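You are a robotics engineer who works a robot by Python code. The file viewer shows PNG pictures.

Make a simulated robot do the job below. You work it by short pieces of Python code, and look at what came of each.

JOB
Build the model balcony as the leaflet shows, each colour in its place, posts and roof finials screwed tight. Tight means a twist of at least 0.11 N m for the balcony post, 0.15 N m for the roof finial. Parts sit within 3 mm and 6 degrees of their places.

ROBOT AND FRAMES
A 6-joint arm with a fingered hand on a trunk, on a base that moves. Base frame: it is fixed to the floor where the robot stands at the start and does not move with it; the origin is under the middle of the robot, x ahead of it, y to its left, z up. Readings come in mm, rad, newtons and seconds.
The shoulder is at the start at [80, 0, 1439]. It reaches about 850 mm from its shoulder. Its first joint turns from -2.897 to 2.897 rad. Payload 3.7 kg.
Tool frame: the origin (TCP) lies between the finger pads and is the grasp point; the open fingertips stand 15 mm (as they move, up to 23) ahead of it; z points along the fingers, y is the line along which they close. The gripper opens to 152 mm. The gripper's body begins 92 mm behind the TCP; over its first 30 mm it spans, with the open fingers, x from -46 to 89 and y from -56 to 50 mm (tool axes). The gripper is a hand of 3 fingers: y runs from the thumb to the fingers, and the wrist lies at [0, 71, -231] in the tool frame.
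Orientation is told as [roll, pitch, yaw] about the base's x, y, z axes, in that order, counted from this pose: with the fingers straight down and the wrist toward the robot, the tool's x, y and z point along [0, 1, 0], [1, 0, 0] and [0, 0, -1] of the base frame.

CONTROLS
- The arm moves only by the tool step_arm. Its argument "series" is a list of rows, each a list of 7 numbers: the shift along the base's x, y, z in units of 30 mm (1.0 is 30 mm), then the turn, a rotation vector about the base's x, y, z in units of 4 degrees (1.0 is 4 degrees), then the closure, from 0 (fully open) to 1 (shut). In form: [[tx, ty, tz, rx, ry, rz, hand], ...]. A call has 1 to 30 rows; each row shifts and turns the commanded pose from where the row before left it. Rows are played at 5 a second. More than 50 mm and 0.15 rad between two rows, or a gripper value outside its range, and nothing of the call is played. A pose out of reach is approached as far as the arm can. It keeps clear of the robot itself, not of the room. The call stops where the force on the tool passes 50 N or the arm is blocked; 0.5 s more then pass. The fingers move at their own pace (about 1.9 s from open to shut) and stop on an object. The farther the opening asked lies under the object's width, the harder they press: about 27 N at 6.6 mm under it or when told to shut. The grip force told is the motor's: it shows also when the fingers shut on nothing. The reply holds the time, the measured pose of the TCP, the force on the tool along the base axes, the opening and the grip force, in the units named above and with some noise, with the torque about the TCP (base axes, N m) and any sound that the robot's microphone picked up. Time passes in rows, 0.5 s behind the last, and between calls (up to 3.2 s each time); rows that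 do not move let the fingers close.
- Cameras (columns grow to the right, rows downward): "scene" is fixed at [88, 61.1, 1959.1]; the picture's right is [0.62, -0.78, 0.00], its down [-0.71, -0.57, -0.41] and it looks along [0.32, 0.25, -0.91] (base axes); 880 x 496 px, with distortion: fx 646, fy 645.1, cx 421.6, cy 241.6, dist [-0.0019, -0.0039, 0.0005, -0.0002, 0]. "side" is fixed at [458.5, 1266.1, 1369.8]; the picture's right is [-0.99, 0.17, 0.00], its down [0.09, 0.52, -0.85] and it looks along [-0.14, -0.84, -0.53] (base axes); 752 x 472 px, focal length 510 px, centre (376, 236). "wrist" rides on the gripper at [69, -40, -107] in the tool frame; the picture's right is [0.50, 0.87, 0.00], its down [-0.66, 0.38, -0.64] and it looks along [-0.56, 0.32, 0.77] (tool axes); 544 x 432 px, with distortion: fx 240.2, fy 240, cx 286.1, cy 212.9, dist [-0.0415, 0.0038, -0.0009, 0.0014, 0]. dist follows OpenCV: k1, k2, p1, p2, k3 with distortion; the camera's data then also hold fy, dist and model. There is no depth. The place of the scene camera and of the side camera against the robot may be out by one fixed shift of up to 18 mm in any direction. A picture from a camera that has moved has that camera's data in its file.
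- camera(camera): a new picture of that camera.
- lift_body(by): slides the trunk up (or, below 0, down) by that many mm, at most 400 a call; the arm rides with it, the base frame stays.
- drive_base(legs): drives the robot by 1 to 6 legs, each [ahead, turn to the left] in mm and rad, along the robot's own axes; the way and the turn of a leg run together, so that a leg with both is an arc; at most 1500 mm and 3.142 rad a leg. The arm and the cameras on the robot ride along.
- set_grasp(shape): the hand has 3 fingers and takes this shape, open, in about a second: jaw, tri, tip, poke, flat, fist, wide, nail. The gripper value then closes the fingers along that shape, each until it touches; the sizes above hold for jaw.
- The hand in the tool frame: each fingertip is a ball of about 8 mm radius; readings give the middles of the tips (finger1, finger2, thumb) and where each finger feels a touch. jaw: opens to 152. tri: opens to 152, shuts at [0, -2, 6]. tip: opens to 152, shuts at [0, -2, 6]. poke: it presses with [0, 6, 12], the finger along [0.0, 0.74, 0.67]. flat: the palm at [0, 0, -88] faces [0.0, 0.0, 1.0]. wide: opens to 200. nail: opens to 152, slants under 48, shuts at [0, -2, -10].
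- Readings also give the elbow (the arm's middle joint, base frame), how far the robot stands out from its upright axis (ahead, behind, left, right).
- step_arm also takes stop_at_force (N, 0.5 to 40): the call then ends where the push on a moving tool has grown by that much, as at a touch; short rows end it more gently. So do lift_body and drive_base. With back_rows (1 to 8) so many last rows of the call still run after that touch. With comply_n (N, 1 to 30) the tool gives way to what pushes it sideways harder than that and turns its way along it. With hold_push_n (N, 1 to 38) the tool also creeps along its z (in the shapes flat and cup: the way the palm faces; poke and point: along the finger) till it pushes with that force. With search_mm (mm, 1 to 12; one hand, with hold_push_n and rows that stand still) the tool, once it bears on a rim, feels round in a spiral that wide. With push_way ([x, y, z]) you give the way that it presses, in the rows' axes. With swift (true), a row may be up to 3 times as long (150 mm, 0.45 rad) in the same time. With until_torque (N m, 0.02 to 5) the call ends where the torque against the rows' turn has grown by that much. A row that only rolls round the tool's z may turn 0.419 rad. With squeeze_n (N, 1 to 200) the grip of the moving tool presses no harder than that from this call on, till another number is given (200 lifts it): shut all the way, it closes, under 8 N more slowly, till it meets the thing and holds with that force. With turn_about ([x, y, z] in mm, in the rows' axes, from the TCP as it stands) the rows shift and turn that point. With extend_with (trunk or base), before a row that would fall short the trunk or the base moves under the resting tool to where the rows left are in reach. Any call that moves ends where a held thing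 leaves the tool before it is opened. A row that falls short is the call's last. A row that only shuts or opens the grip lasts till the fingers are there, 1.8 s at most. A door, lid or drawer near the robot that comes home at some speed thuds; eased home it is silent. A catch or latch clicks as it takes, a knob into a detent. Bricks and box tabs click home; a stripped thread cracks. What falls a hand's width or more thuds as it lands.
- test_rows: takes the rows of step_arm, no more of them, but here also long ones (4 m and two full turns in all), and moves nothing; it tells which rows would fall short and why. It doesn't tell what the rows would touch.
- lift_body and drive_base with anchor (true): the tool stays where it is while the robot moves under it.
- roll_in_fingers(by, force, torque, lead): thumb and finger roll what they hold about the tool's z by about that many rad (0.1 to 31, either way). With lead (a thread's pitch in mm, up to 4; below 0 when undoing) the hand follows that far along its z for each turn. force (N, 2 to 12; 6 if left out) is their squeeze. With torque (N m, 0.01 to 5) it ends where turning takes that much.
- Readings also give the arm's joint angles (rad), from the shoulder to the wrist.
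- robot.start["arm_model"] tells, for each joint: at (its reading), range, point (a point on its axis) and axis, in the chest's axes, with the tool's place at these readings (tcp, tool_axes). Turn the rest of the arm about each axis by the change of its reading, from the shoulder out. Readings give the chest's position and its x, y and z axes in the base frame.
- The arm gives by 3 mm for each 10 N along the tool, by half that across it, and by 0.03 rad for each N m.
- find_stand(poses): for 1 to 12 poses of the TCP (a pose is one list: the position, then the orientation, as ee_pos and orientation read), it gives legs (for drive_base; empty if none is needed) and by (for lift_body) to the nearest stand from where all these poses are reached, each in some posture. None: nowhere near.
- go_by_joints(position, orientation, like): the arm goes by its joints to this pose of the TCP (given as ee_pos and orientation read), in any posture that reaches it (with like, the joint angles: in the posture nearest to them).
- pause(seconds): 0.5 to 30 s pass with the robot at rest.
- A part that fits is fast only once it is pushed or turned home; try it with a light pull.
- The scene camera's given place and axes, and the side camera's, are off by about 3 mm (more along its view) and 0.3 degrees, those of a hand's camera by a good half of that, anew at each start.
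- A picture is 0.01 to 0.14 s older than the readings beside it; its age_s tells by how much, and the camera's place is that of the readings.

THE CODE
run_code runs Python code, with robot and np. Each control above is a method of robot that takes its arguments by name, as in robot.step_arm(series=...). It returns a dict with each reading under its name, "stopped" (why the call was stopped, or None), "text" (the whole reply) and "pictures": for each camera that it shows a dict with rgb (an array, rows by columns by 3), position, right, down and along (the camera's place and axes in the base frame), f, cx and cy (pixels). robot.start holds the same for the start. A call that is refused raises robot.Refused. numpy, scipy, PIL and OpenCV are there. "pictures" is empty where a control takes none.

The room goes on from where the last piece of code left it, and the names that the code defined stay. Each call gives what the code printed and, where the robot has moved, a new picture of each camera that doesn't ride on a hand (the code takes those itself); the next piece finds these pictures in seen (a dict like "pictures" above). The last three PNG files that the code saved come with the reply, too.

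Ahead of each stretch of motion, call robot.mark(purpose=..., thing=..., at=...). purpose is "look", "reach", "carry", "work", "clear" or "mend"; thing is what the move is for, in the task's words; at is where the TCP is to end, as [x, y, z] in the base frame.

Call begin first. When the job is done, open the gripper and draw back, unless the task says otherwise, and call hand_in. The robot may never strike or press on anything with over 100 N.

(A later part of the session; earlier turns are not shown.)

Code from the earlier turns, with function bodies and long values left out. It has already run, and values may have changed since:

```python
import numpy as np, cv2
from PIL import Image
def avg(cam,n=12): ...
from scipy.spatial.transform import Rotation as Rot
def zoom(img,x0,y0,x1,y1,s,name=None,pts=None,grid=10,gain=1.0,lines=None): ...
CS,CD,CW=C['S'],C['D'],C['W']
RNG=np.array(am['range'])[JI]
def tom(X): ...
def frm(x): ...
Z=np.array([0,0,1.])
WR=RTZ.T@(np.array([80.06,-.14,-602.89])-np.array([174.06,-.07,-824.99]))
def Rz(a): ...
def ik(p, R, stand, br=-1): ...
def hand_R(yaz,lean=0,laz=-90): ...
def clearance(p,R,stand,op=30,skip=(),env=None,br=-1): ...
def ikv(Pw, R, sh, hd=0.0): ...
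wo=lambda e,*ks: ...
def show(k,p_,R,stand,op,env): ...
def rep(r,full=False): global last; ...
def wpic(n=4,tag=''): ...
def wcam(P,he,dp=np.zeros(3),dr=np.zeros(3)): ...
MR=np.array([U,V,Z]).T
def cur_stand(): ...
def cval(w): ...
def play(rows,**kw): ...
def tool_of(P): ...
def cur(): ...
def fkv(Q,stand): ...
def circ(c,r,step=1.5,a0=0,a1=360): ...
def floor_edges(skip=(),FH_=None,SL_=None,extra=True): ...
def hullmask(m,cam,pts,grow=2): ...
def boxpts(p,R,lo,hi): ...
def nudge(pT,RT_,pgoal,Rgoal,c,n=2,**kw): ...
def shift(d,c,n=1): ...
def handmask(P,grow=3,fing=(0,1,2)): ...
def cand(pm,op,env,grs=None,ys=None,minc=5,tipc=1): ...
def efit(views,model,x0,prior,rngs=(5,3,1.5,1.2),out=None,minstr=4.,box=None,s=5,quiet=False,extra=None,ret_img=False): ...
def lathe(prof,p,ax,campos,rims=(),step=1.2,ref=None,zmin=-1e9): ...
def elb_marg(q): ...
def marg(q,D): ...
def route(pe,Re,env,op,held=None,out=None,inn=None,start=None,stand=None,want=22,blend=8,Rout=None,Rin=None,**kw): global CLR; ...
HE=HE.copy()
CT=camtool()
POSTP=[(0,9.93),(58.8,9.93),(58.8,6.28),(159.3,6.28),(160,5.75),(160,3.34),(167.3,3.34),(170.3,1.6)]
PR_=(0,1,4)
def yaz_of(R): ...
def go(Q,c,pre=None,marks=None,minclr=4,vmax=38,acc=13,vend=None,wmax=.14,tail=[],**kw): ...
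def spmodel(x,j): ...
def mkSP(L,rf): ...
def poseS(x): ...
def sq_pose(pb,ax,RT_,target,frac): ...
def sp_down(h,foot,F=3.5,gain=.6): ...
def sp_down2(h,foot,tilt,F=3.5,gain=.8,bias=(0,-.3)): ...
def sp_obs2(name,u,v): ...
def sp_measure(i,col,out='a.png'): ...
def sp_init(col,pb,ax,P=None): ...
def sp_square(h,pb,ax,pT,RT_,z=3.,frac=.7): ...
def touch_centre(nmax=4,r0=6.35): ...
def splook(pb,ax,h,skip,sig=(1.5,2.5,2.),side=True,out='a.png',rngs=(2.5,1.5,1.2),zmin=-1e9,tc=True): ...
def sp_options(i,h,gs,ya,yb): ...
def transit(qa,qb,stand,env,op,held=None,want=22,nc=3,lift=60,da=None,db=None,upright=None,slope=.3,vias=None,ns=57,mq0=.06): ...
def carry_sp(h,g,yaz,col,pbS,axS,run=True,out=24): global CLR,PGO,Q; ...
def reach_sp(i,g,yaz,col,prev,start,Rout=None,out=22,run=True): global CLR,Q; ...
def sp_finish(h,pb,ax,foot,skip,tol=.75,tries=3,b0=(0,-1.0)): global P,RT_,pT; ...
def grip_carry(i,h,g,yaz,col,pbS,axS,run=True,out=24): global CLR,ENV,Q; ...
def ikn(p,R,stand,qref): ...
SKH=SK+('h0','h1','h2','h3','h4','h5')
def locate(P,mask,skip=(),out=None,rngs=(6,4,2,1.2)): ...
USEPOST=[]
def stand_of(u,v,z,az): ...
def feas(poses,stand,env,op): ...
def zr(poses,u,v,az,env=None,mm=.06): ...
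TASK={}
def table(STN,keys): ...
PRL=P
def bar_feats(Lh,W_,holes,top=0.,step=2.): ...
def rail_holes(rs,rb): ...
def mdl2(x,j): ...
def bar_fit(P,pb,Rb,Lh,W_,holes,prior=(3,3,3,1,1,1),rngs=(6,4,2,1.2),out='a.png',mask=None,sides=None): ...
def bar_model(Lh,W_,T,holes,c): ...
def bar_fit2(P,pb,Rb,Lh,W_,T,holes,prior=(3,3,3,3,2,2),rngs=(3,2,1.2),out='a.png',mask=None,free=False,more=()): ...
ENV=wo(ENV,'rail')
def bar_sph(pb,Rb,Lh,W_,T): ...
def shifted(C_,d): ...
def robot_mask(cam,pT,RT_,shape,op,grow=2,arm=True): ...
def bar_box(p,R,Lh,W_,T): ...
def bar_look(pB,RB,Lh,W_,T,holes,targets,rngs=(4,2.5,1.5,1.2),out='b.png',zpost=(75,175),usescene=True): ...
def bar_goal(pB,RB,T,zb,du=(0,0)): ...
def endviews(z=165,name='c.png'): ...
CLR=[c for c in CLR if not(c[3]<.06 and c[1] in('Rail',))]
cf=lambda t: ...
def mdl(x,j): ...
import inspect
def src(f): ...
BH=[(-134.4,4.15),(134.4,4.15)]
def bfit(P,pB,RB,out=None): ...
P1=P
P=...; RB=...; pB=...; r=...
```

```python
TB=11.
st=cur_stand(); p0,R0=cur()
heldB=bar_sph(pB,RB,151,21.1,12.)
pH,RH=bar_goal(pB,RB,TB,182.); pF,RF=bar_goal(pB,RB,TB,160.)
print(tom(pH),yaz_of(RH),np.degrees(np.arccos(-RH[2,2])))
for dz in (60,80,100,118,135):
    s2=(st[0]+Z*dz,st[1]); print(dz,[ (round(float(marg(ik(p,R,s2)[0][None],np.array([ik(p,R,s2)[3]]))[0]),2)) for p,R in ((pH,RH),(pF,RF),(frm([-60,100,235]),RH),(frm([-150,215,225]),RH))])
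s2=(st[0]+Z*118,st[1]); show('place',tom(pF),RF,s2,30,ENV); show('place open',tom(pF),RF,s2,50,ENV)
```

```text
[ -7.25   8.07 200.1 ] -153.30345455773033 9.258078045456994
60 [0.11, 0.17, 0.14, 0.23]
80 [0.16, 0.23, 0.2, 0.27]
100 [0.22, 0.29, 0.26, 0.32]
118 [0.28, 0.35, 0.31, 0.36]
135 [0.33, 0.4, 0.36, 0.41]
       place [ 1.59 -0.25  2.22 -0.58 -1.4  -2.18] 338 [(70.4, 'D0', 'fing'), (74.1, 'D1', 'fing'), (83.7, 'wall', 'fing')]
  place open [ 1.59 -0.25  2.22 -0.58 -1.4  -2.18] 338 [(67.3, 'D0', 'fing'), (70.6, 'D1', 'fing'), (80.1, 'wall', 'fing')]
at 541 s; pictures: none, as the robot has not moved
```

```python
s2=(st[0]+Z*135,st[1]); ps=p0+Z*135
print(min(clearance(p0+Z*h,R0,(st[0]+Z*h,st[1]),30,env=wo(ENV,'table'))[2][0] for h in range(0,136,15)))
ENVb=dict(ENV)
Q=route(pH,RH,ENVb,30,heldB,out=Z*25,inn=-Z*12,start=(ps,R0),stand=s2,want=22,vias=[[[-165,218,205],[-130,185,238],[-60,90,240],[-12,18,226]]])
print(CLR)
pp,RR,_,_=fkv(Q,s2)
for i in range(0,len(Q),max(1,len(Q)//14)): print(tom(pp[i]),np.degrees(Rot.from_matrix(MR.T@RR[i]@RB).as_rotvec()))
```

```text
(np.float64(11.7), 'wall', 'cam')
   cost 48
  clear: [(9.0, 'PLt', 'held', 1.0), (9.0, 'PRt', 'held', 1.0), (14.4, 'wall', 'fing', 0.0), (19.0, 'PL', 'held', 1.0), (19.0, 'PR', 'held', 1.0), (21.6, 'wsL', 'held', 0.46)]
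  q min [ 1.19 -0.24  0.95 -0.69 -1.7  -2.22] max [ 1.59  0.56  2.26 -0.58 -1.39 -1.7 ] margin 0.30
  length 336 top 231
[(9.0, 'PLt', 'held', 1.0), (9.0, 'PRt', 'held', 1.0), (14.4, 'wall', 'fing', 0.0), (19.0, 'PL', 'held', 1.0), (19.0, 'PR', 'held', 1.0), (21.6, 'wsL', 'held', 0.46), (21.7, 'wsL', 'fing', 0.41), (31.8, 'wall', 'held', 0.41), (37.5, 'wsR', 'held', 0.63), (87.7, 'D1', 'held', 0.76), (87.9, 'D0', 'fing', 1.0), (89.2, 'D0', 'held', 0.78), (91.1, 'D1', 'fing', 1.0), (93.0, 'PLt', 'fing', 1.0), (94.7, 'PL', 'fing', 1.0), (104.4, 'PRt', 'fing', 1.0), (105.7, 'PR', 'fing', 1.0), (109.2, 'Rail', 'held', 1.0), (110.0, 'Rail', 'fing', 1.0), (120.0, 'PLc', 'held', 1.0), (120.0, 'PRc', 'held', 1.0), (122.0, 'Sp0', 'held', 1.0), (122.0, 'Sp1', 'held', 1.0), (122.0, 'Sp2', 'held', 1.0), (122.0, 'Sp3', 'held', 1.0), (122.0, 'Sp4', 'held', 1.0), (122.0, 'Sp5', 'held', 1.0), (123.2, 'Sp2', 'fing', 1.0), (124.7, 'Sp3', 'fing', 1.0), (124.8, 'wsR', 'fing', 0.83), (128.9, 'Sp1', 'fing', 1.0), (129.1, 'floor', 'held', 0.0), (130.0, 'floor', 'fing', 0.0), (130.7, 'rack', 'held', 0.0), (131.8, 'rack', 'fing', 0.0), (133.8, 'Sp4', 'fing', 1.0), (137.0, 'table', 'held', 0.0), (140.4, 'Canlid', 'held', 1.0), (140.4, 'Sp0', 'fing', 1.0), (143.0, 'Sacktop', 'held', 1.0), (145.0, 'table', 'fing', 0.0), (146.3, 'Sp5', 'fing', 1.0), (151.4, 'Sack', 'held', 0.0), (151.7, 'Sacktop', 'fing', 0.0), (154.0, 'purple', 'held', 0.0), (154.3, 'Can', 'held', 1.0), (158.6, 'PLc', 'fing', 1.0), (159.7, 'Canlid', 'fing', 1.0), (160.2, 'Sack', 'fing', 0.0), (165.9, 'roomwall', 'palm', 0.02), (166.8, 'PRc', 'fing', 1.0), (172.2, 'Can', 'fing', 1.0), (176.7, 'D1', 'cam', 0.0), (182.0, 'PRt', 'cam', 0.69), (185.3, 'purple', 'fing', 0.0), (193.0, 'wsR', 'cam', 0.39), (194.9, 'PR', 'cam', 0.66), (201.2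, 'roof', 'held', 1.0), (206.0, 'pink', 'held', 0.0), (206.3, 'roomwall', 'held', 0.03), (265.6, 'pink', 'fing', 0.0), (270.7, 'fin0', 'held', 0.0), (271.1, 'Canlid', 'cam', 0.0), (272.2, 'chim', 'held', 1.0), (276.7, 'Sp4', 'cam', 0.0), (278.5, 'fin1', 'held', 0.0), (280.0, 'Can', 'cam', 0.0), (286.0, 'roof', 'fing', 1.0), (295.6, 'Sp5', 'cam', 0.0), (305.0, 'roomwall', 'fing', 0.68), (312.1, 'leaf2', 'held', 0.68), (313.0, 'leaf3', 'held', 0.59), (315.1, 'leaf1', 'held', 0.73), (317.3, 'leaf4', 'held', 0.51), (318.8, 'PRc', 'cam', 0.0), (322.3, 'leaf0', 'held', 0.78), (325.4, 'leaf5', 'held', 0.47), (338.0, 'leaf6', 'held', 0.44), (352.9, 'leaf7', 'held', 0.42), (367.4, 'fin0', 'fing', 0.0), (373.0, 'fin1', 'fing', 0.76), (383.4, 'chim', 'fing', 1.0), (398.2, 'leaf1', 'fing', 1.0), (398.5, 'roof', 'cam', 0.0), (398.8, 'leaf2', 'fing', 1.0), (399.0, 'leaf3', 'fing', 0.78), (400.0, 'leaf4', 'fing', 0.75), (402.0, 'leaf0', 'fing', 1.0), (404.2, 'leaf5', 'fing', 0.69), (411.2, 'leaf6', 'fing', 0.59), (420.5, 'leaf7', 'fing', 0.53), (440.3, 'leaf4', 'cam', 0.0), (441.4, 'leaf5', 'cam', 0.0), (443.1, 'leaf3', 'cam', 0.0), (445.3, 'leaf6', 'cam', 0.19), (449.7, 'leaf2', 'cam', 0.0), (449.8, 'leaf7', 'cam', 0.2), (459.9, 'leaf1', 'cam', 0.0), (465.2, 'orange', 'held', 1.0), (473.5, 'leaf0', 'cam', 0.0), (475.3, 'chim', 'cam', 0.54), (581.1, 'orange', 'fing', 1.0), (602.3, 'orange', 'cam', 0.86)]
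[-168.82  222.66  134.72] [-9.13  1.55  1.47]
[-168.64  222.7   157.55] [-8.97  1.61  1.5 ]
[-164.45  220.41  174.38] [-7.99  1.96  1.63]
[-153.69  213.9   189.16] [-7.3   2.02  1.47]
[-139.22  203.42  202.67] [-6.91  1.89  1.1 ]
[-123.51  189.6   214.21] [-6.65  1.76  0.69]
[-108.42  173.16  223.13] [-6.29  1.72  0.4 ]
[-94.57 154.38 228.81] [-5.64  1.81  0.35]
[-81.56 134.26 230.75] [-4.77  1.91  0.49]
[-68.75 113.9  229.65] [-3.88  1.88  0.63]
[-55.85  93.74 226.9 ] [-3.16  1.68  0.65]
[-42.99  73.63 223.64] [-2.64  1.33  0.5 ]
[-30.6   53.21 220.45] [-2.22  0.88  0.24]
[-19.01  32.31 217.43] [-1.75  0.39 -0.04]
[ -9.24  12.67 212.77] [-0.7  -0.   -0.13]
at 541 s; pictures: none, as the robot has not moved
```

```python
r=rep(robot.lift_body(by=135)); print(r['fingertips'],r['trunk travel left (down, up)'])
P=wpic(3); a,b=bfit(P,pB,RB,'a.png')
dd=np.degrees(Rot.from_matrix(RB.T@b).as_rotvec()); print(dd,a-pB)
if r['grasp_force']>7 and abs(dd[0])<5 and abs(dd[1])<2 and np.linalg.norm(a-pB)<2.5:
    pB,RB=a,b; heldB=bar_sph(pB,RB,151,21.1,12.); pH,RH=bar_goal(pB,RB,TB,183.)
    Q=route(pH,RH,ENVb,30,heldB,out=Z*25,inn=-Z*12,want=22,vias=[[[-165,218,205],[-130,185,240],[-60,90,242],[-12,18,228]]])
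    r=go(Q,cval(26),vmax=30,acc=8)
    P=wpic(4); pB,RB=bfit(P,pB,RB,'a.png'); zoom(P['rgb'],0,0,544,432,2,'b.png',grid=50)
```

```text
t 542.7 m [-168.59  222.41  136.13] F [0.2, 0.3, -0.4] T [0.03, -0.03, 0.02] w 29.5 g 14.8 stop None
    ['touch: [[17.6, 10.0, 6.9], [-7.2, 9.5, 10.0], [4.8, -13.1, 10.0]]']
[[21.2, 13.7, 5.9], [-11.1, 6.7, 1.9], [-0.1, -13.5, 0.7]] [-833.0, 7.0]
  efit n 150 med 0.06 inl 0.99 x [-0.33  0.07 -0.08  0.08 -0.6  -0.01] sd [0.48 0.16 0.18 0.76 0.1  0.05]
    in tool [11.12 -1.88  6.01] model [-162.33  215.1   129.1 ] [-8.83  0.92  1.45]
[ 0.08 -0.6  -0.01] [-0.21  0.27  0.08]
   cost 48
  clear: [(10.0, 'PLt', 'held', 1.0), (10.0, 'PRt', 'held', 1.0), (15.7, 'wall', 'fing', 0.0), (20.0, 'PL', 'held', 1.0), (20.0, 'PR', 'held', 1.0), (21.6, 'wsL', 'held', 0.46)]
  q min [ 1.19 -0.24  0.96 -0.69 -1.71 -2.24] max [ 1.61  0.56  2.27 -0.56 -1.39 -1.7 ] margin 0.29
  length 336 top 231
15 rows: every row is in reach
t 546.2 m [ -6.07   7.52 202.63] F [0.4, -1.6, -0.2] T [-0.03, 0.02, -0.01] w 28.8 g 12.6 stop None
    ['touch: [[16.8, 9.8, 7.1], [-7.4, 8.8, 11.4], [4.8, -12.8, 11.1]]', "joints allow a turn about the tool's z of: [0.873, -0.524]"]
  efit n 147 med 0.08 inl 0.97 x [-0.25  0.22 -0.33 -0.87  0.82  0.09] sd [0.49 0.15 0.18 0.75 0.11 0.06]
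    in tool [10.86 -1.73  6.37] model [  0.72   0.93 194.72] [-1.26  0.71 -0.18]
at 546 s; pictures: scene, side, a.png, b.png
```

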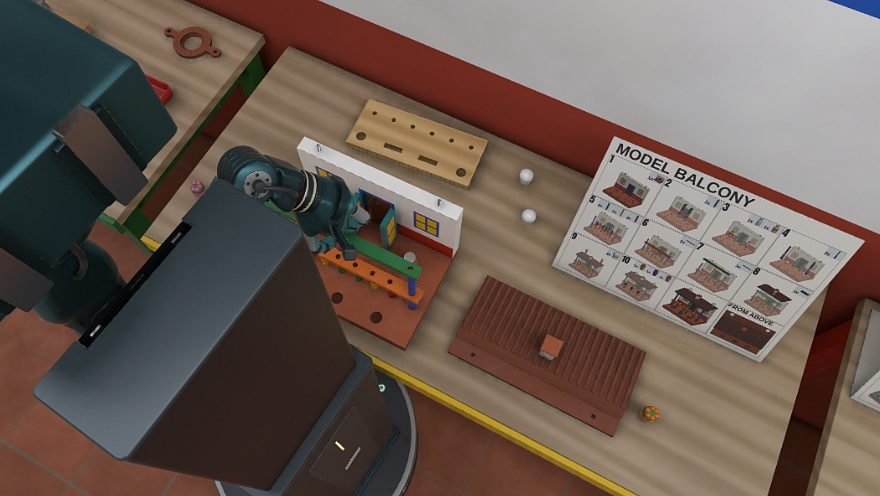

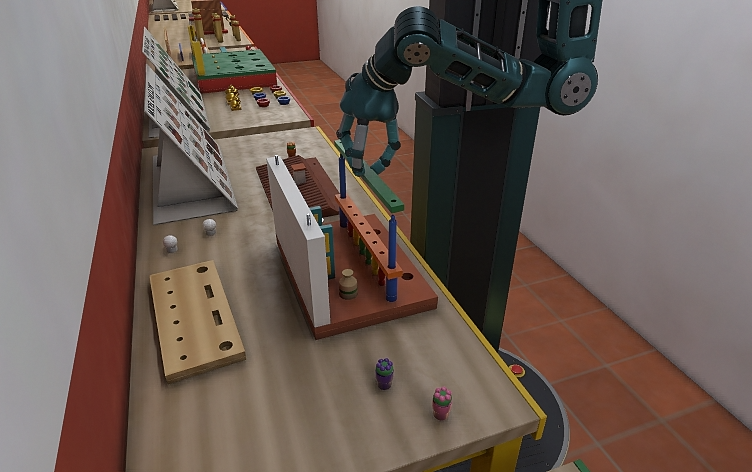

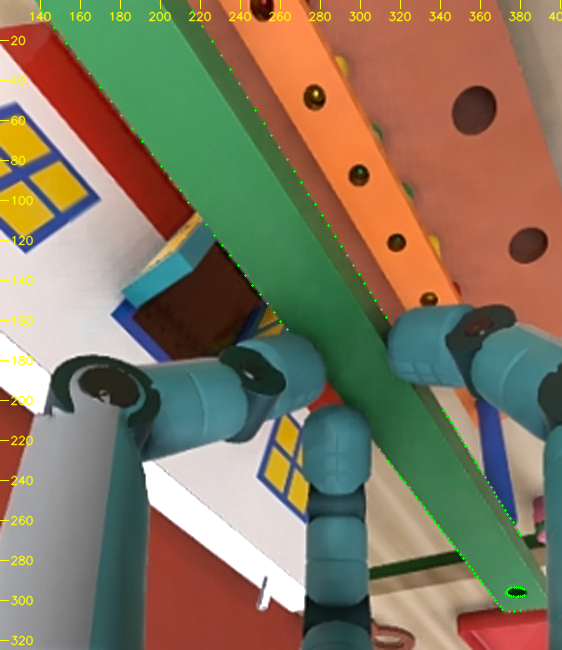

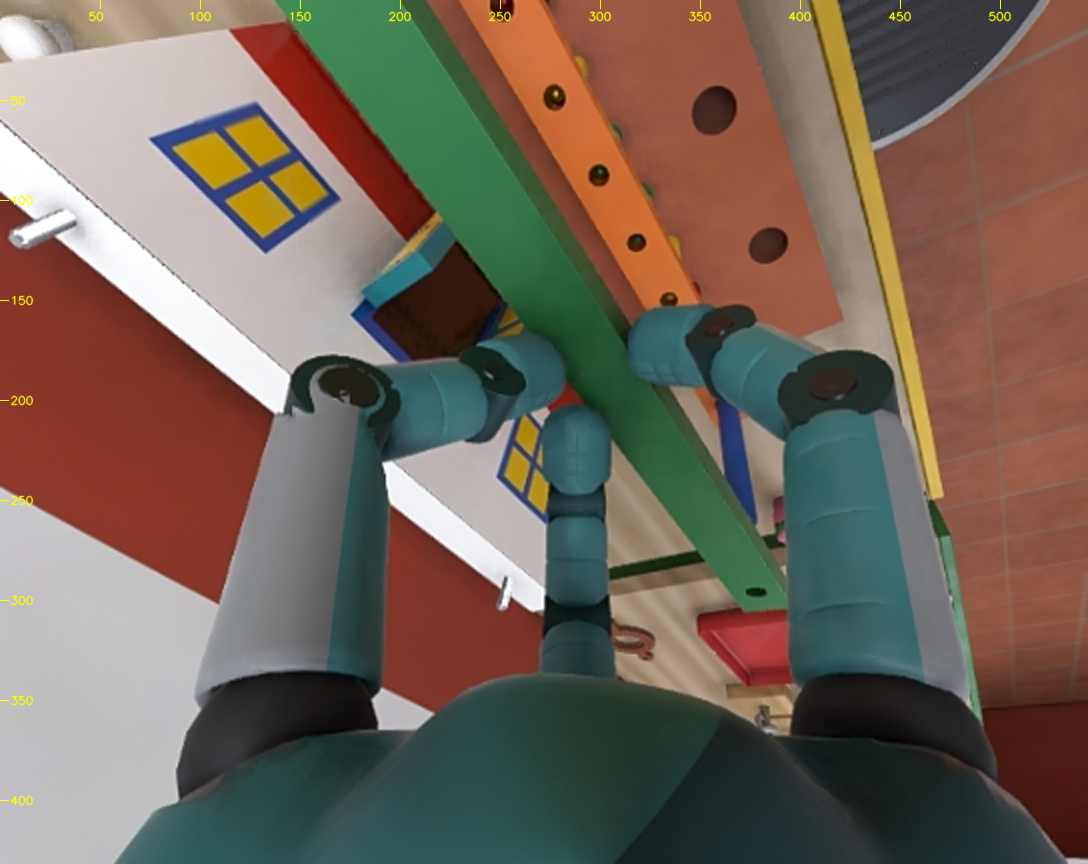

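```python
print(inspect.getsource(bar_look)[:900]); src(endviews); print(USEPOST,SKH)
res=bar_look(pB,RB,150.6,21.1,12.,BH,None,out='a.png',zpost=(80,158))
endviews(178)
```

```text
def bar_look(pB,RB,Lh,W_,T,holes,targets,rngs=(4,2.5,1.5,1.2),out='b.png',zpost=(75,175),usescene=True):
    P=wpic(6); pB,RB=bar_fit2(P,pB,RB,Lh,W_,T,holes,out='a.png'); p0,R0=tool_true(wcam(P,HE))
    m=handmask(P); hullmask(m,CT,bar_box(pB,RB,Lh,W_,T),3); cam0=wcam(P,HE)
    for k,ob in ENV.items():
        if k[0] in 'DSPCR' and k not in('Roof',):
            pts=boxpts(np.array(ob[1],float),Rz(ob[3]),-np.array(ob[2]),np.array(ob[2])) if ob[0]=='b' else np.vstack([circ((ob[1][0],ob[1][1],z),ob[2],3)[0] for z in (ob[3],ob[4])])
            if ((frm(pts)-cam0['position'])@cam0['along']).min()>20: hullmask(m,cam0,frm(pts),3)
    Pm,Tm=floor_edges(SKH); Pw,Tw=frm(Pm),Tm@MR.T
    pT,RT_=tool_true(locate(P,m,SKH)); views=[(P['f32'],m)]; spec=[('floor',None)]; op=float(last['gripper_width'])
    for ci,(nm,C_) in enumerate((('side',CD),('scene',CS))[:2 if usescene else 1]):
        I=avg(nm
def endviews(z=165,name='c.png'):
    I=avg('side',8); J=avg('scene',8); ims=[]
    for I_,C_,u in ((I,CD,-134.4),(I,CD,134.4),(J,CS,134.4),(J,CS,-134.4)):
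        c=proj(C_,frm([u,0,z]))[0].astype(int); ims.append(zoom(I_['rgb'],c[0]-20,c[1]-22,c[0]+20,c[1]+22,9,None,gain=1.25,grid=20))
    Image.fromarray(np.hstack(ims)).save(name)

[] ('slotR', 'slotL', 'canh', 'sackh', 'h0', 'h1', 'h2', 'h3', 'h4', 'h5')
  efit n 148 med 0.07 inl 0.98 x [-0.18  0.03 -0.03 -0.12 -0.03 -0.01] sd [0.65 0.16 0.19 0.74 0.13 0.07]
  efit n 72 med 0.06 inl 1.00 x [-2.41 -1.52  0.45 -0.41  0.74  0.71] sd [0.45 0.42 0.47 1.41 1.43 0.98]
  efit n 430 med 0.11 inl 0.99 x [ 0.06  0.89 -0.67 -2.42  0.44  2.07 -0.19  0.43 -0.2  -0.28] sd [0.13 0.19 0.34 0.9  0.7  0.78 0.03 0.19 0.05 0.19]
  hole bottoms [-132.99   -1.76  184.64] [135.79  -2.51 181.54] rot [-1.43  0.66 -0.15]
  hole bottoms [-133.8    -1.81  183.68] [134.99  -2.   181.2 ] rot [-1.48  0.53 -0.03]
at 546 s; pictures: c.png
```

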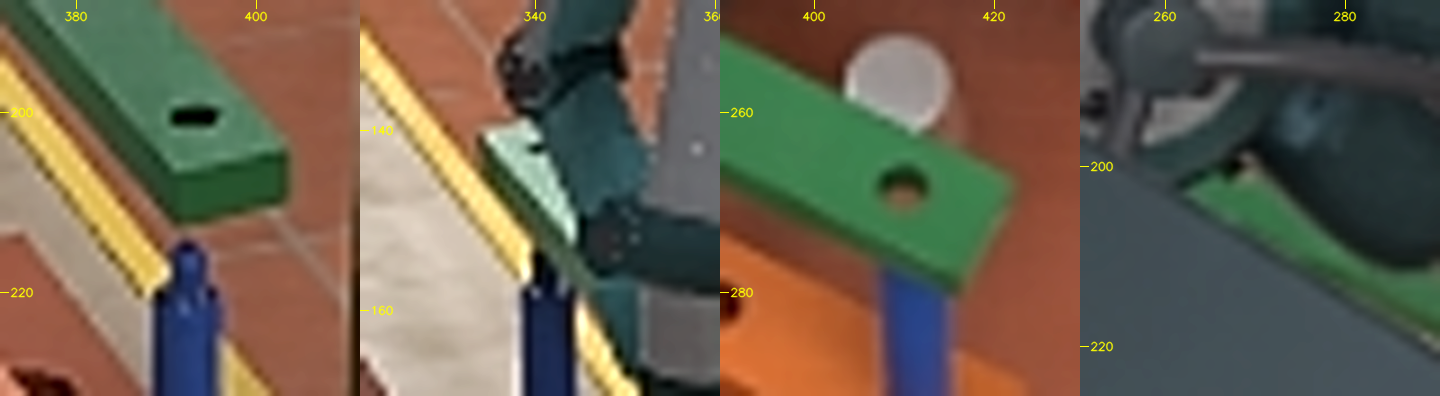

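```python
pB,RB,pT,RT_,E,P=res
pg,Rg=bar_goal(pB,RB,12.,174.,du=(0,-.3))
r=nudge(pT,RT_,pg,Rg,cval(26),2)
res=bar_look(pB,RB,150.6,21.1,12.,BH,None,out='a.png',zpost=(80,158))
endviews(172)
```

```text
t 547.1 m [ -7.25   7.76 193.93] F [0.0, 0.1, -0.5] T [0.02, 0.02, -0.01] w 28.2 g 12.5 stop None
    ['touch: [[16.8, 9.3, 7.0], [-7.0, 9.4, 11.0], [4.1, -12.7, 11.2]]', "joints allow a turn about the tool's z of: [0.873, -0.524]"]
  efit n 146 med 0.07 inl 0.98 x [ 0.33  0.01 -0.07  0.08  0.28  0.03] sd [0.66 0.16 0.18 0.76 0.13 0.07]
  efit n 72 med 0.06 inl 1.00 x [-1.56 -0.93  0.   -0.08  0.52 -0.07] sd [0.43 0.4  0.44 1.41 1.44 0.97]
  efit n 425 med 0.11 inl 1.00 x [  0.08   2.44   0.15 -13.35   0.74  -3.52  -0.16   0.74  -0.06   0.11] sd [0.11 0.16 0.33 0.78 0.66 0.66 0.03 0.18 0.05 0.16]
  hole bottoms [-133.59   -1.4   176.02] [135.19  -0.64 172.42] rot [0.21 0.77 0.16]
  hole bottoms [-135.75   -0.46  174.55] [133.05  -0.65 174.42] rot [ 0.01  0.03 -0.04]
at 547 s; pictures: scene, side, c.png
```

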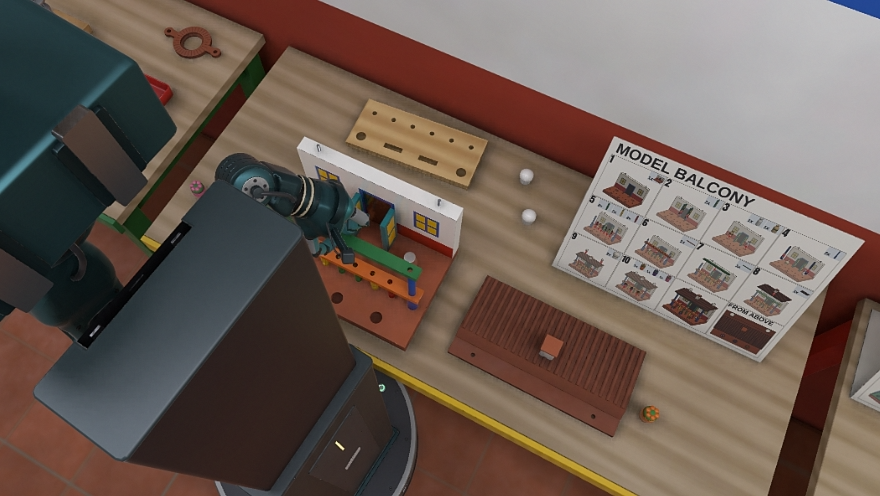

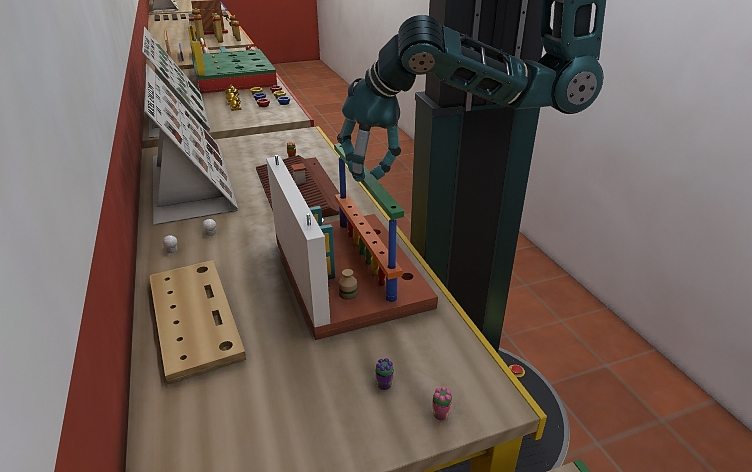

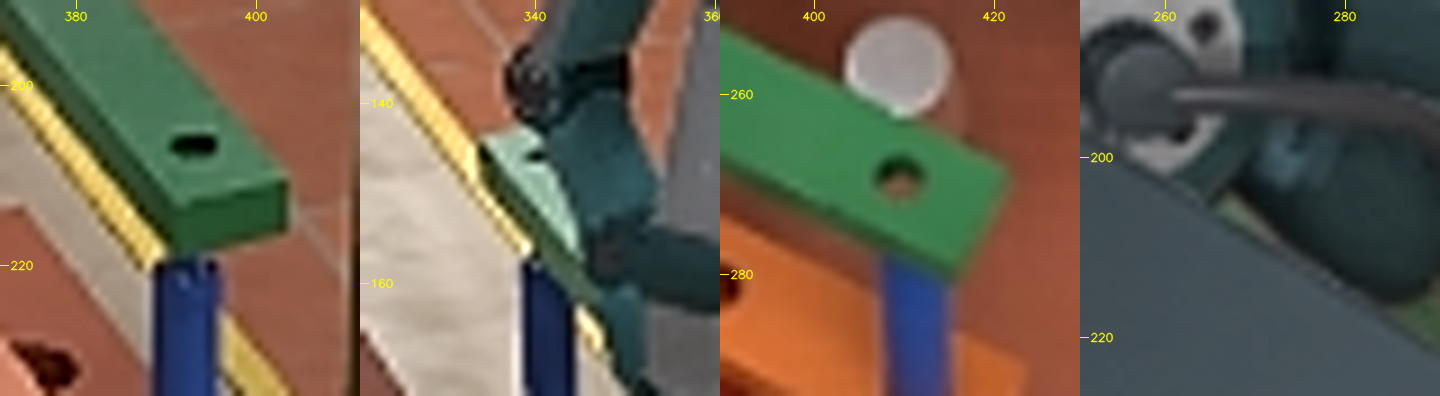

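```python
def bar_joint(pB,RB,pT,RT_,Lh,W_,T,holes,zpost=(80,158),out='a.png',free=False):
    P=wpic(6); m=handmask(P); hm=handmask(P,3); hullmask(m,CT,bar_box(pB,RB,Lh,W_,T),3); cam0=wcam(P,HE)
    for k,ob in ENV.items():
        if k[0] in 'DSPCR' and k not in('Roof',):
            pts=boxpts(np.array(ob[1],float),Rz(ob[3]),-np.array(ob[2]),np.array(ob[2])) if ob[0]=='b' else np.vstack([circ((ob[1][0],ob[1][1],z),ob[2],3)[0] for z in (ob[3],ob[4])])
            if ((frm(pts)-cam0['position'])@cam0['along']).min()>20: hullmask(m,cam0,frm(pts),3)
    Pm,Tm=floor_edges(SKH); Pw,Tw=frm(Pm),Tm@MR.T
    pb0,Rb0=pT+RT_@pB,RT_@RB; op=float(last['gripper_width'])
    views=[(P['f32'],m),(P['f32'],hm)]; spec=[('floor',None),('wbar',None)]; CC=(CD,CS); PP=[]
    for ci,(nm,C_) in enumerate((('side',CD),('scene',CS))):
        I=avg(nm,8); rm=robot_mask(C_,pT,RT_,I['rgb'].shape[:2],op)
        views.append((I['f32'],rm)); spec.append(('bar',ci))
        m2=rm.copy(); hullmask(m2,C_,bar_box(pb0,Rb0,Lh,W_,T),2); views.append((I['f32'],m2)); spec.append(('posts',ci))
        L_=[lathe(POSTP,frm([134.4*s_,0,0]),Z,C_['position'],PR_,2.5) for s_ in(-1,1)]; X=np.vstack([l[0] for l in L_]); T_=np.vstack([l[1] for l in L_]); v=np.concatenate([l[2]() for l in L_]); z=tom(X)[:,2]; v&=(z>zpost[0])&(z<zpost[1]); PP.append((X[v],T_[v]))
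    def tool(x): return pT+x[:3],Rot.from_rotvec(x[3:6]/1000).as_matrix()@RT_
    def bar(x): return pb0+Rb0@x[10:13],Rb0@Rot.from_rotvec(np.radians(x[13:16])).as_matrix()
    def mdl(x,j):
        kind,ci=spec[j]; p,R=tool(x); pb,Rb=bar(x); dm=x[16:19] if free else np.zeros(3)
        if kind=='floor': return (Pw-p)@R,Tw@R,CT
        if kind=='wbar':
            Pn,Tn,vis=bar_model(Lh,W_,T,holes,RB.T@(CT['position']-pB)); Pn=Pn.copy(); 
            if free: Pn[:,0]+=np.where(abs(Pn[:,0])>Lh-.01,np.sign(Pn[:,0])*dm[0],0); Pn[:,1]+=np.where(abs(Pn[:,1])>W_/2-.01,np.sign(Pn[:,1])*dm[1]/2,0); Pn[:,2]*=(T+dm[2])/T
            return (pb+Pn@Rb.T-p)@R,Tn@Rb.T@R,CT,lambda:vis
        C_=shifted(CC[ci],x[6+2*ci:8+2*ci])
        if kind=='posts': return PP[ci][0],PP[ci][1],C_
        Pn,Tn,vis=bar_model(Lh,W_,T,holes,Rb0.T@(CC[ci]['position']-pb0)); Pn=Pn.copy()
        if free: Pn[:,0]+=np.where(abs(Pn[:,0])>Lh-.01,np.sign(Pn[:,0])*dm[0],0); Pn[:,1]+=np.where(abs(Pn[:,1])>W_/2-.01,np.sign(Pn[:,1])*dm[1]/2,0); Pn[:,2]*=(T+dm[2])/T
        return pb+Pn@Rb.T,Tn@Rb.T,C_,lambda:vis
    x=efit(views,mdl,np.zeros(19 if free else 16),[2]*3+[6]*3+[.15]*4+[3,3,3,3,1,1]+([1,.5,1.5] if free else []),(3,2,1.5,1.2),out,3.)
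    p,R=tool(x); pb,Rb=bar(x); E=[tom(pb+Rb@np.array([u,0,-T])) for u in (-134.4,134.4)]
    print('  hole bottoms',E[0],E[1],'rot',np.degrees(Rot.from_matrix(MR.T@Rb).as_rotvec()))
    return R.T@(pb-p),R.T@Rb,p,R,np.array(E),P
pB,RB,pT,RT_,E,P=res
res2=bar_joint(pB,RB,pT,RT_,150.6,21.1,12.,BH)
res3=bar_joint(*res2[:4],150.6,21.1,12.,BH,free=True,out=None)
im=Image.open('a.png'); print(im.size); im.resize((1780,int(im.size[1]*1780/im.size[0]))).save('a.png')
```

```text
efit n 577 med 0.10 inl 0.99 x [ 0.37 -1.   -0.63  6.24  1.85  2.18 -0.14  0.25  0.    0.07 -0.36  0.19 -0.74  0.17  0.07 -0.02] sd [0.13 0.31 0.26 1.7  0.7  0.85 0.03 0.13 0.05 0.12 0.15 0.13 0.24 0.52 0.04 0.04]
  hole bottoms [-136.12   -0.17  173.97] [132.68  -0.47 173.53] rot [ 0.18  0.09 -0.06]
  efit n 575 med 0.10 inl 0.99 x [ 0.2  -0.22  0.02  0.96  1.   -0.01 -0.14  0.17 -0.    0.13 -0.23  0.2  -0.23 -0.48  0.05 -0.02  0.53  0.28 -0.65] sd [0.14 0.32 0.28 1.75 0.77 0.89 0.03 0.13 0.05 0.12 0.17 0.14 0.25 0.6  0.05 0.03 0.19 0.1  0.21]
  hole bottoms [-136.37   -0.03  173.85] [132.43  -0.42 173.19] rot [-0.29  0.14 -0.08]
(3400, 852)
at 547 s; pictures: a.png
```

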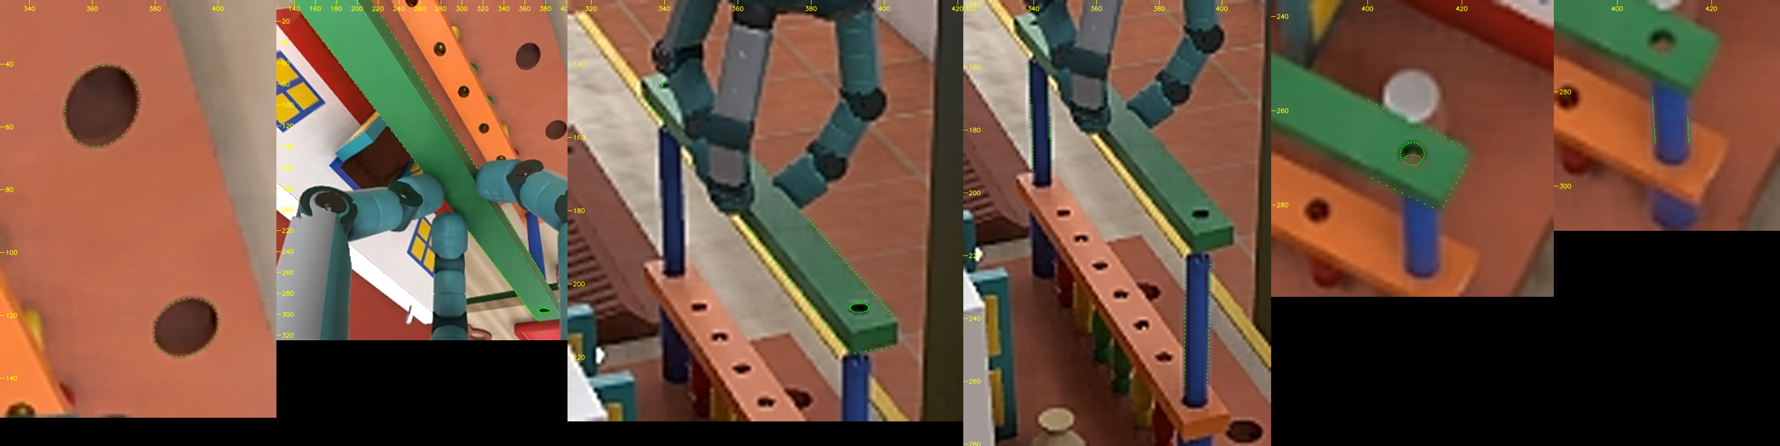

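```python
pB,RB,pT,RT_,E,P=res2
c=cval(26)
rows=shift(MR@np.array([1.65,.25,-1.0]),c)+shift([0,0,-5.5],c,2)
r=play(rows,stop_at_force=2.)
d=MR@np.array([1.65,.25,-6.5])
res2=bar_joint(pB,RB,pT+d,RT_,150.6,21.1,12.,BH,zpost=(80,150),out=None)
endviews(168)
```

```text
t 548.2 m [ -5.21   8.26 188.03] F [-0.4, 0.1, -0.2] T [-0.02, 0.01, 0.0] w 28.7 g 12.7 stop None
    ['touch: [[17.0, 9.6, 7.0], [-6.7, 9.2, 10.7], [4.8, -13.5, 11.0]]', "joints allow a turn about the tool's z of: [0.873, -0.524]"]
  efit n 553 med 0.11 inl 0.97 x [ 0.59 -0.92 -0.23  5.68 -1.41  0.82 -0.15  0.09 -0.07 -0.02  0.49  0.89 -0.62 -1.9   0.57  0.24] sd [0.14 0.32 0.26 1.82 0.75 0.85 0.03 0.13 0.05 0.13 0.15 0.14 0.25 0.63 0.05 0.04]
  hole bottoms [-134.09    0.01  168.19] [134.69   0.82 165.09] rot [-1.71  0.66  0.18]
at 548 s; pictures: scene, side, c.png
```

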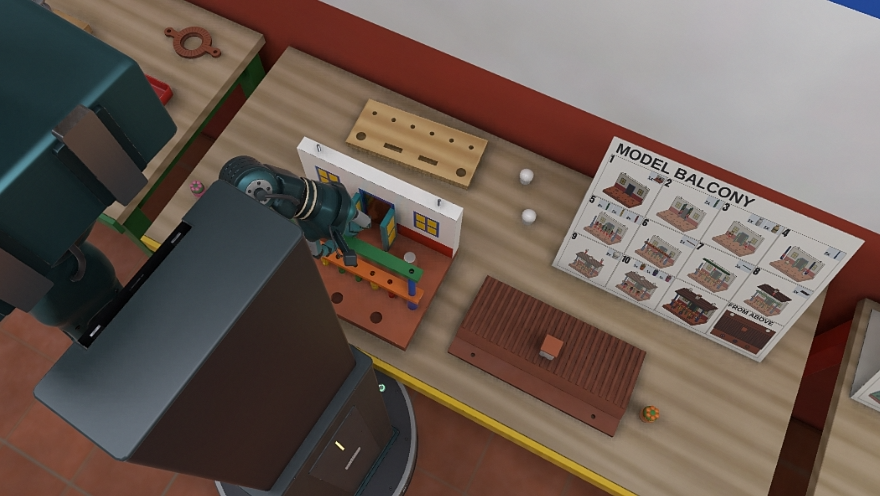

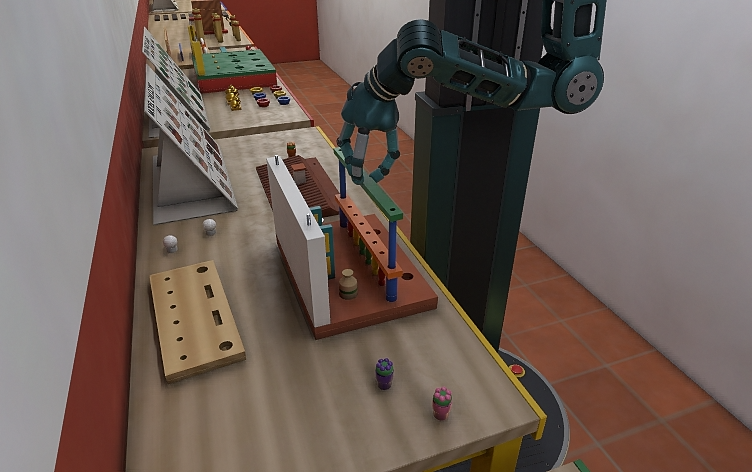

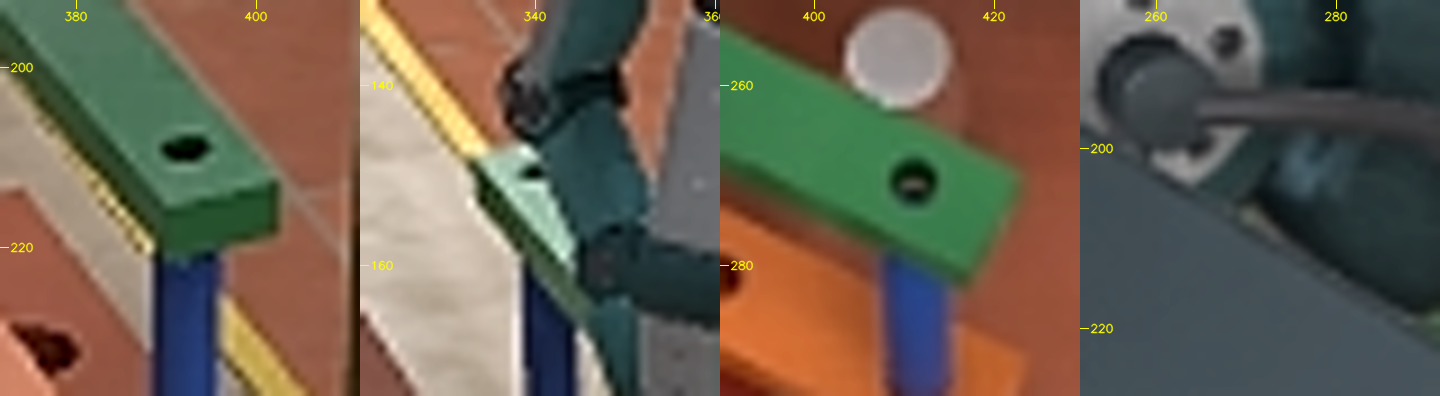

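```python
pB,RB,pT,RT_,E,P=res2
z0=last['ee_pos'][2]
r=play(shift(MR@np.array([-.2,-.4,-9.5]),c,4),stop_at_force=2.)
d=MR@np.array([-.2,-.4,last['ee_pos'][2]-z0])
res2=bar_joint(pB,RB,pT+d,RT_,150.6,21.1,12.,BH,zpost=(80,145),out=None)
endviews(164)
```

```text
t 549.6 m [ -4.9    7.28 181.93] F [0.3, 0.7, 0.9] T [-0.01, 0.01, -0.02] w 29.1 g 12.4 stop stopped in row 4: the force on the tool changed by as much as was asked; the commanded pose now lies on the row's line, as far along as the tool got
    ['touch: [[16.3, 10.5, 7.7], [-7.3, 9.2, 10.8], [3.8, -13.2, 10.8]]', "joints allow a turn about the tool's z of: [0.873, -0.524]", "stopped in row 4: the force on the tool changed by as much as was asked; the commanded pose now lies on the row's line, as far along as the tool got"]
  efit n 531 med 0.08 inl 0.98 x [-0.4  -0.29 -0.4  -0.5  -0.01 -0.07 -0.19  0.04  0.01 -0.06 -0.14 -0.29 -0.51  0.44 -0.77 -0.07] sd [0.14 0.31 0.26 1.78 0.77 0.81 0.03 0.13 0.06 0.13 0.16 0.14 0.25 0.59 0.06 0.04]
  hole bottoms [-134.29   -0.49  159.79] [134.51   0.09 160.29] rot [-1.27 -0.11  0.12]
at 550 s; pictures: scene, side, c.png
```

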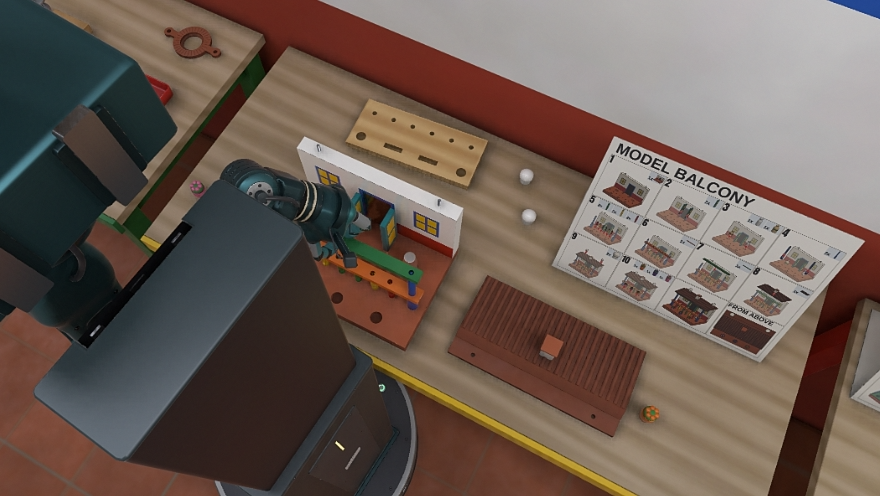

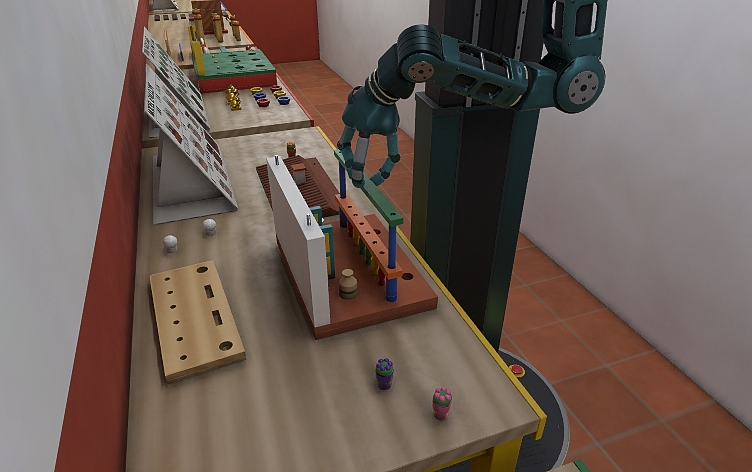

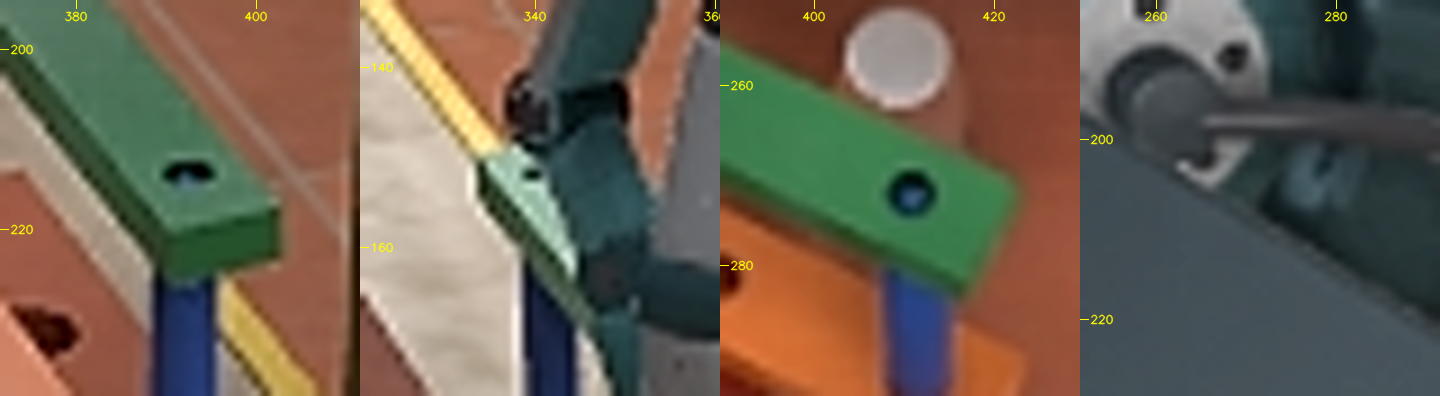

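```python
ENV['Beam']=('b',(0,0,165.7),(151.2,10.8,5.8),0)
print(list(TASK.keys())); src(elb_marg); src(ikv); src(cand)
print(tom(cur_stand()[0]),np.degrees(cur_stand()[1]),last['robot x, y, heading'],RNG)
def mg(pm,Rs,stand):
    q,el,D=ikv(frm(pm)+Rs@WR,Rs,*stand); m=marg(q,D); return np.where(q[:,5]<0,m,-9),q,D
ys=np.array([30,60,90,120,150])-0.9; Rp=np.array([hand_R(y) for y in ys]); Rq=np.array([hand_R(y+180.9) for y in ys])
for az in (100,):
  for zt in (690,640):
    print('az',az,'z',zt)
    for v in range(-40,-300,-30):
        row=[]
        for u in range(0,330,30):
            s=stand_of(u,v,zt,az); m=np.minimum.reduce([mg([396,35,22],Rp,s)[0],mg([396,35,80],Rp,s)[0],mg([0,65.5,217],Rq,s)[0],mg([0,65.5,255],Rq,s)[0]]); i=m.argmax()
            row.append('%3d:%5.2f'%(ys[i]+.9,m[i]) if m[i]>-.1 else '    .    ')
        print('%5d'%v,' '.join(row))
```

```text
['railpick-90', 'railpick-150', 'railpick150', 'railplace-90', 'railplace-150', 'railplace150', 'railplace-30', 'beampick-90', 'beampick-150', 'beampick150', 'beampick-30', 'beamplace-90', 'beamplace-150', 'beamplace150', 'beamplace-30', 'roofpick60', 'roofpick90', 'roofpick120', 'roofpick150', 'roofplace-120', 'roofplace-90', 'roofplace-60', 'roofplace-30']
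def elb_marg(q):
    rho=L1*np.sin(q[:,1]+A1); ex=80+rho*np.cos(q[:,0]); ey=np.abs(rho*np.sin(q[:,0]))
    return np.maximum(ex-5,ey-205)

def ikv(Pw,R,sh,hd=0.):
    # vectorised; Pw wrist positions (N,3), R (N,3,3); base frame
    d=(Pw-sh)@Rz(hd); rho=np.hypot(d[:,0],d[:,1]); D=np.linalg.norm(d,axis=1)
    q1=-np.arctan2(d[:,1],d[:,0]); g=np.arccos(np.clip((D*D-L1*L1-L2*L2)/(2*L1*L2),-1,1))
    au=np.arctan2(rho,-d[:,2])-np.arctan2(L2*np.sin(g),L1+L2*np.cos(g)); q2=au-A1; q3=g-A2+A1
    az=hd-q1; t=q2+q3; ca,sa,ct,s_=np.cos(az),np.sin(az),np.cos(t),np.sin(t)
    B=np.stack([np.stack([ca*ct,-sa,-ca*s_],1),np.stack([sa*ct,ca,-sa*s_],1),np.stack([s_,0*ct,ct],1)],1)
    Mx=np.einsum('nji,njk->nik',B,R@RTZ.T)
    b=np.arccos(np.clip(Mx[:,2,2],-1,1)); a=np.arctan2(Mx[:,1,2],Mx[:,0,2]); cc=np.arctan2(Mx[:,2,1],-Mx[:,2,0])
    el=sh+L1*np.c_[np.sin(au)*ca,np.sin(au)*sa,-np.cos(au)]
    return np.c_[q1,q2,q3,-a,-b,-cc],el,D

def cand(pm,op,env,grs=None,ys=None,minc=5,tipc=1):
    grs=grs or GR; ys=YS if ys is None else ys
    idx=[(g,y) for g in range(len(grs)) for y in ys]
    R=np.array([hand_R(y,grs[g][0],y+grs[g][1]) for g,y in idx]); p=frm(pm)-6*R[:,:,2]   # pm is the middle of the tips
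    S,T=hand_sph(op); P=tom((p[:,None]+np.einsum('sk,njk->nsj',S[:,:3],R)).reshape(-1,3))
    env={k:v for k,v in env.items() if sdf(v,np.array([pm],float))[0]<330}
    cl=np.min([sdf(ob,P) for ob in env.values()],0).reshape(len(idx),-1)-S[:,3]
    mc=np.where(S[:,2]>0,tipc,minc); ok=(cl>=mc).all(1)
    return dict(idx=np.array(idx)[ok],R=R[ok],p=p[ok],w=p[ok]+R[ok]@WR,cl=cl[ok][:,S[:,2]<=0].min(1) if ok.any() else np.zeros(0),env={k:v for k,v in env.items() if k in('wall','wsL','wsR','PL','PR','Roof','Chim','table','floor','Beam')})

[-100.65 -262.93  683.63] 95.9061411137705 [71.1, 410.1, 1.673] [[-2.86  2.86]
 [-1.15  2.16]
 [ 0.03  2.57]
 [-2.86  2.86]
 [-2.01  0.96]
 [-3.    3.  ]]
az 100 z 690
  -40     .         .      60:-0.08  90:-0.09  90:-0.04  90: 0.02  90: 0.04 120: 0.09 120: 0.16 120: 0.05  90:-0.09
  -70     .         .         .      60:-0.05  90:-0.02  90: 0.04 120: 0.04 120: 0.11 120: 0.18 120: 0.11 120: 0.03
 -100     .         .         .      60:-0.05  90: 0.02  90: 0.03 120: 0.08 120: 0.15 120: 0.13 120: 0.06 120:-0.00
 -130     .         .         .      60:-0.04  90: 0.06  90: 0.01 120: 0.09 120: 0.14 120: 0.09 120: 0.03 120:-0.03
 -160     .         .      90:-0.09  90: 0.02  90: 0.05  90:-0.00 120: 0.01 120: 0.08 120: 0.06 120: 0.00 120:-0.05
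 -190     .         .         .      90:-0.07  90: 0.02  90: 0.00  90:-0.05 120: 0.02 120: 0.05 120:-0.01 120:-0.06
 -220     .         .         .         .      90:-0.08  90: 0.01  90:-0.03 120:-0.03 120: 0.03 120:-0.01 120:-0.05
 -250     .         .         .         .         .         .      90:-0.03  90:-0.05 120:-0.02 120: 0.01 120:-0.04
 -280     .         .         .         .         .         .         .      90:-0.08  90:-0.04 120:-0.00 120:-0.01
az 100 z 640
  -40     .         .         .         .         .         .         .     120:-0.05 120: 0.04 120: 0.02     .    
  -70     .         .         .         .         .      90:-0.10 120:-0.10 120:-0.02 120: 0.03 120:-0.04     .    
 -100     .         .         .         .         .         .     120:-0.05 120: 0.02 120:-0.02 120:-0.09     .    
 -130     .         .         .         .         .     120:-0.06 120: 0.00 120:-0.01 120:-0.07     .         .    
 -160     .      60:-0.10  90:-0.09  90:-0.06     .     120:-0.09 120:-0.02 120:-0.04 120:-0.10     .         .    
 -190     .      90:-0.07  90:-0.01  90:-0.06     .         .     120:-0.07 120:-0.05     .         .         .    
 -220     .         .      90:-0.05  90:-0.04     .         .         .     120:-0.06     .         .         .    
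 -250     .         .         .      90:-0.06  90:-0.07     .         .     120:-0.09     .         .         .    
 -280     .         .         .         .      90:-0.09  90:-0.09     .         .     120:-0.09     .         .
at 550 s; pictures: none, as the robot has not moved
```

```python
IS=avg('scene',12); ID=avg('side',12); IS_roof,ID_roof=IS,ID
zoom(IS['rgb'],435,265,675,445,6,'a.png',grid=20,gain=1.4)
a_=zoom(ID['rgb'],245,135,355,225,8,None,grid=20,gain=1.6); b_=zoom(IS['rgb'],525,320,580,375,13,None,grid=20,gain=1.5)
Image.fromarray(np.hstack([a_[:715],b_[:715]])).save('b.png')
zoom(PRL['rgb'],0,0,544,432,3,'c.png',grid=50,gain=1.2)
```

```text
at 550 s; pictures: a.png, b.png, c.png
```

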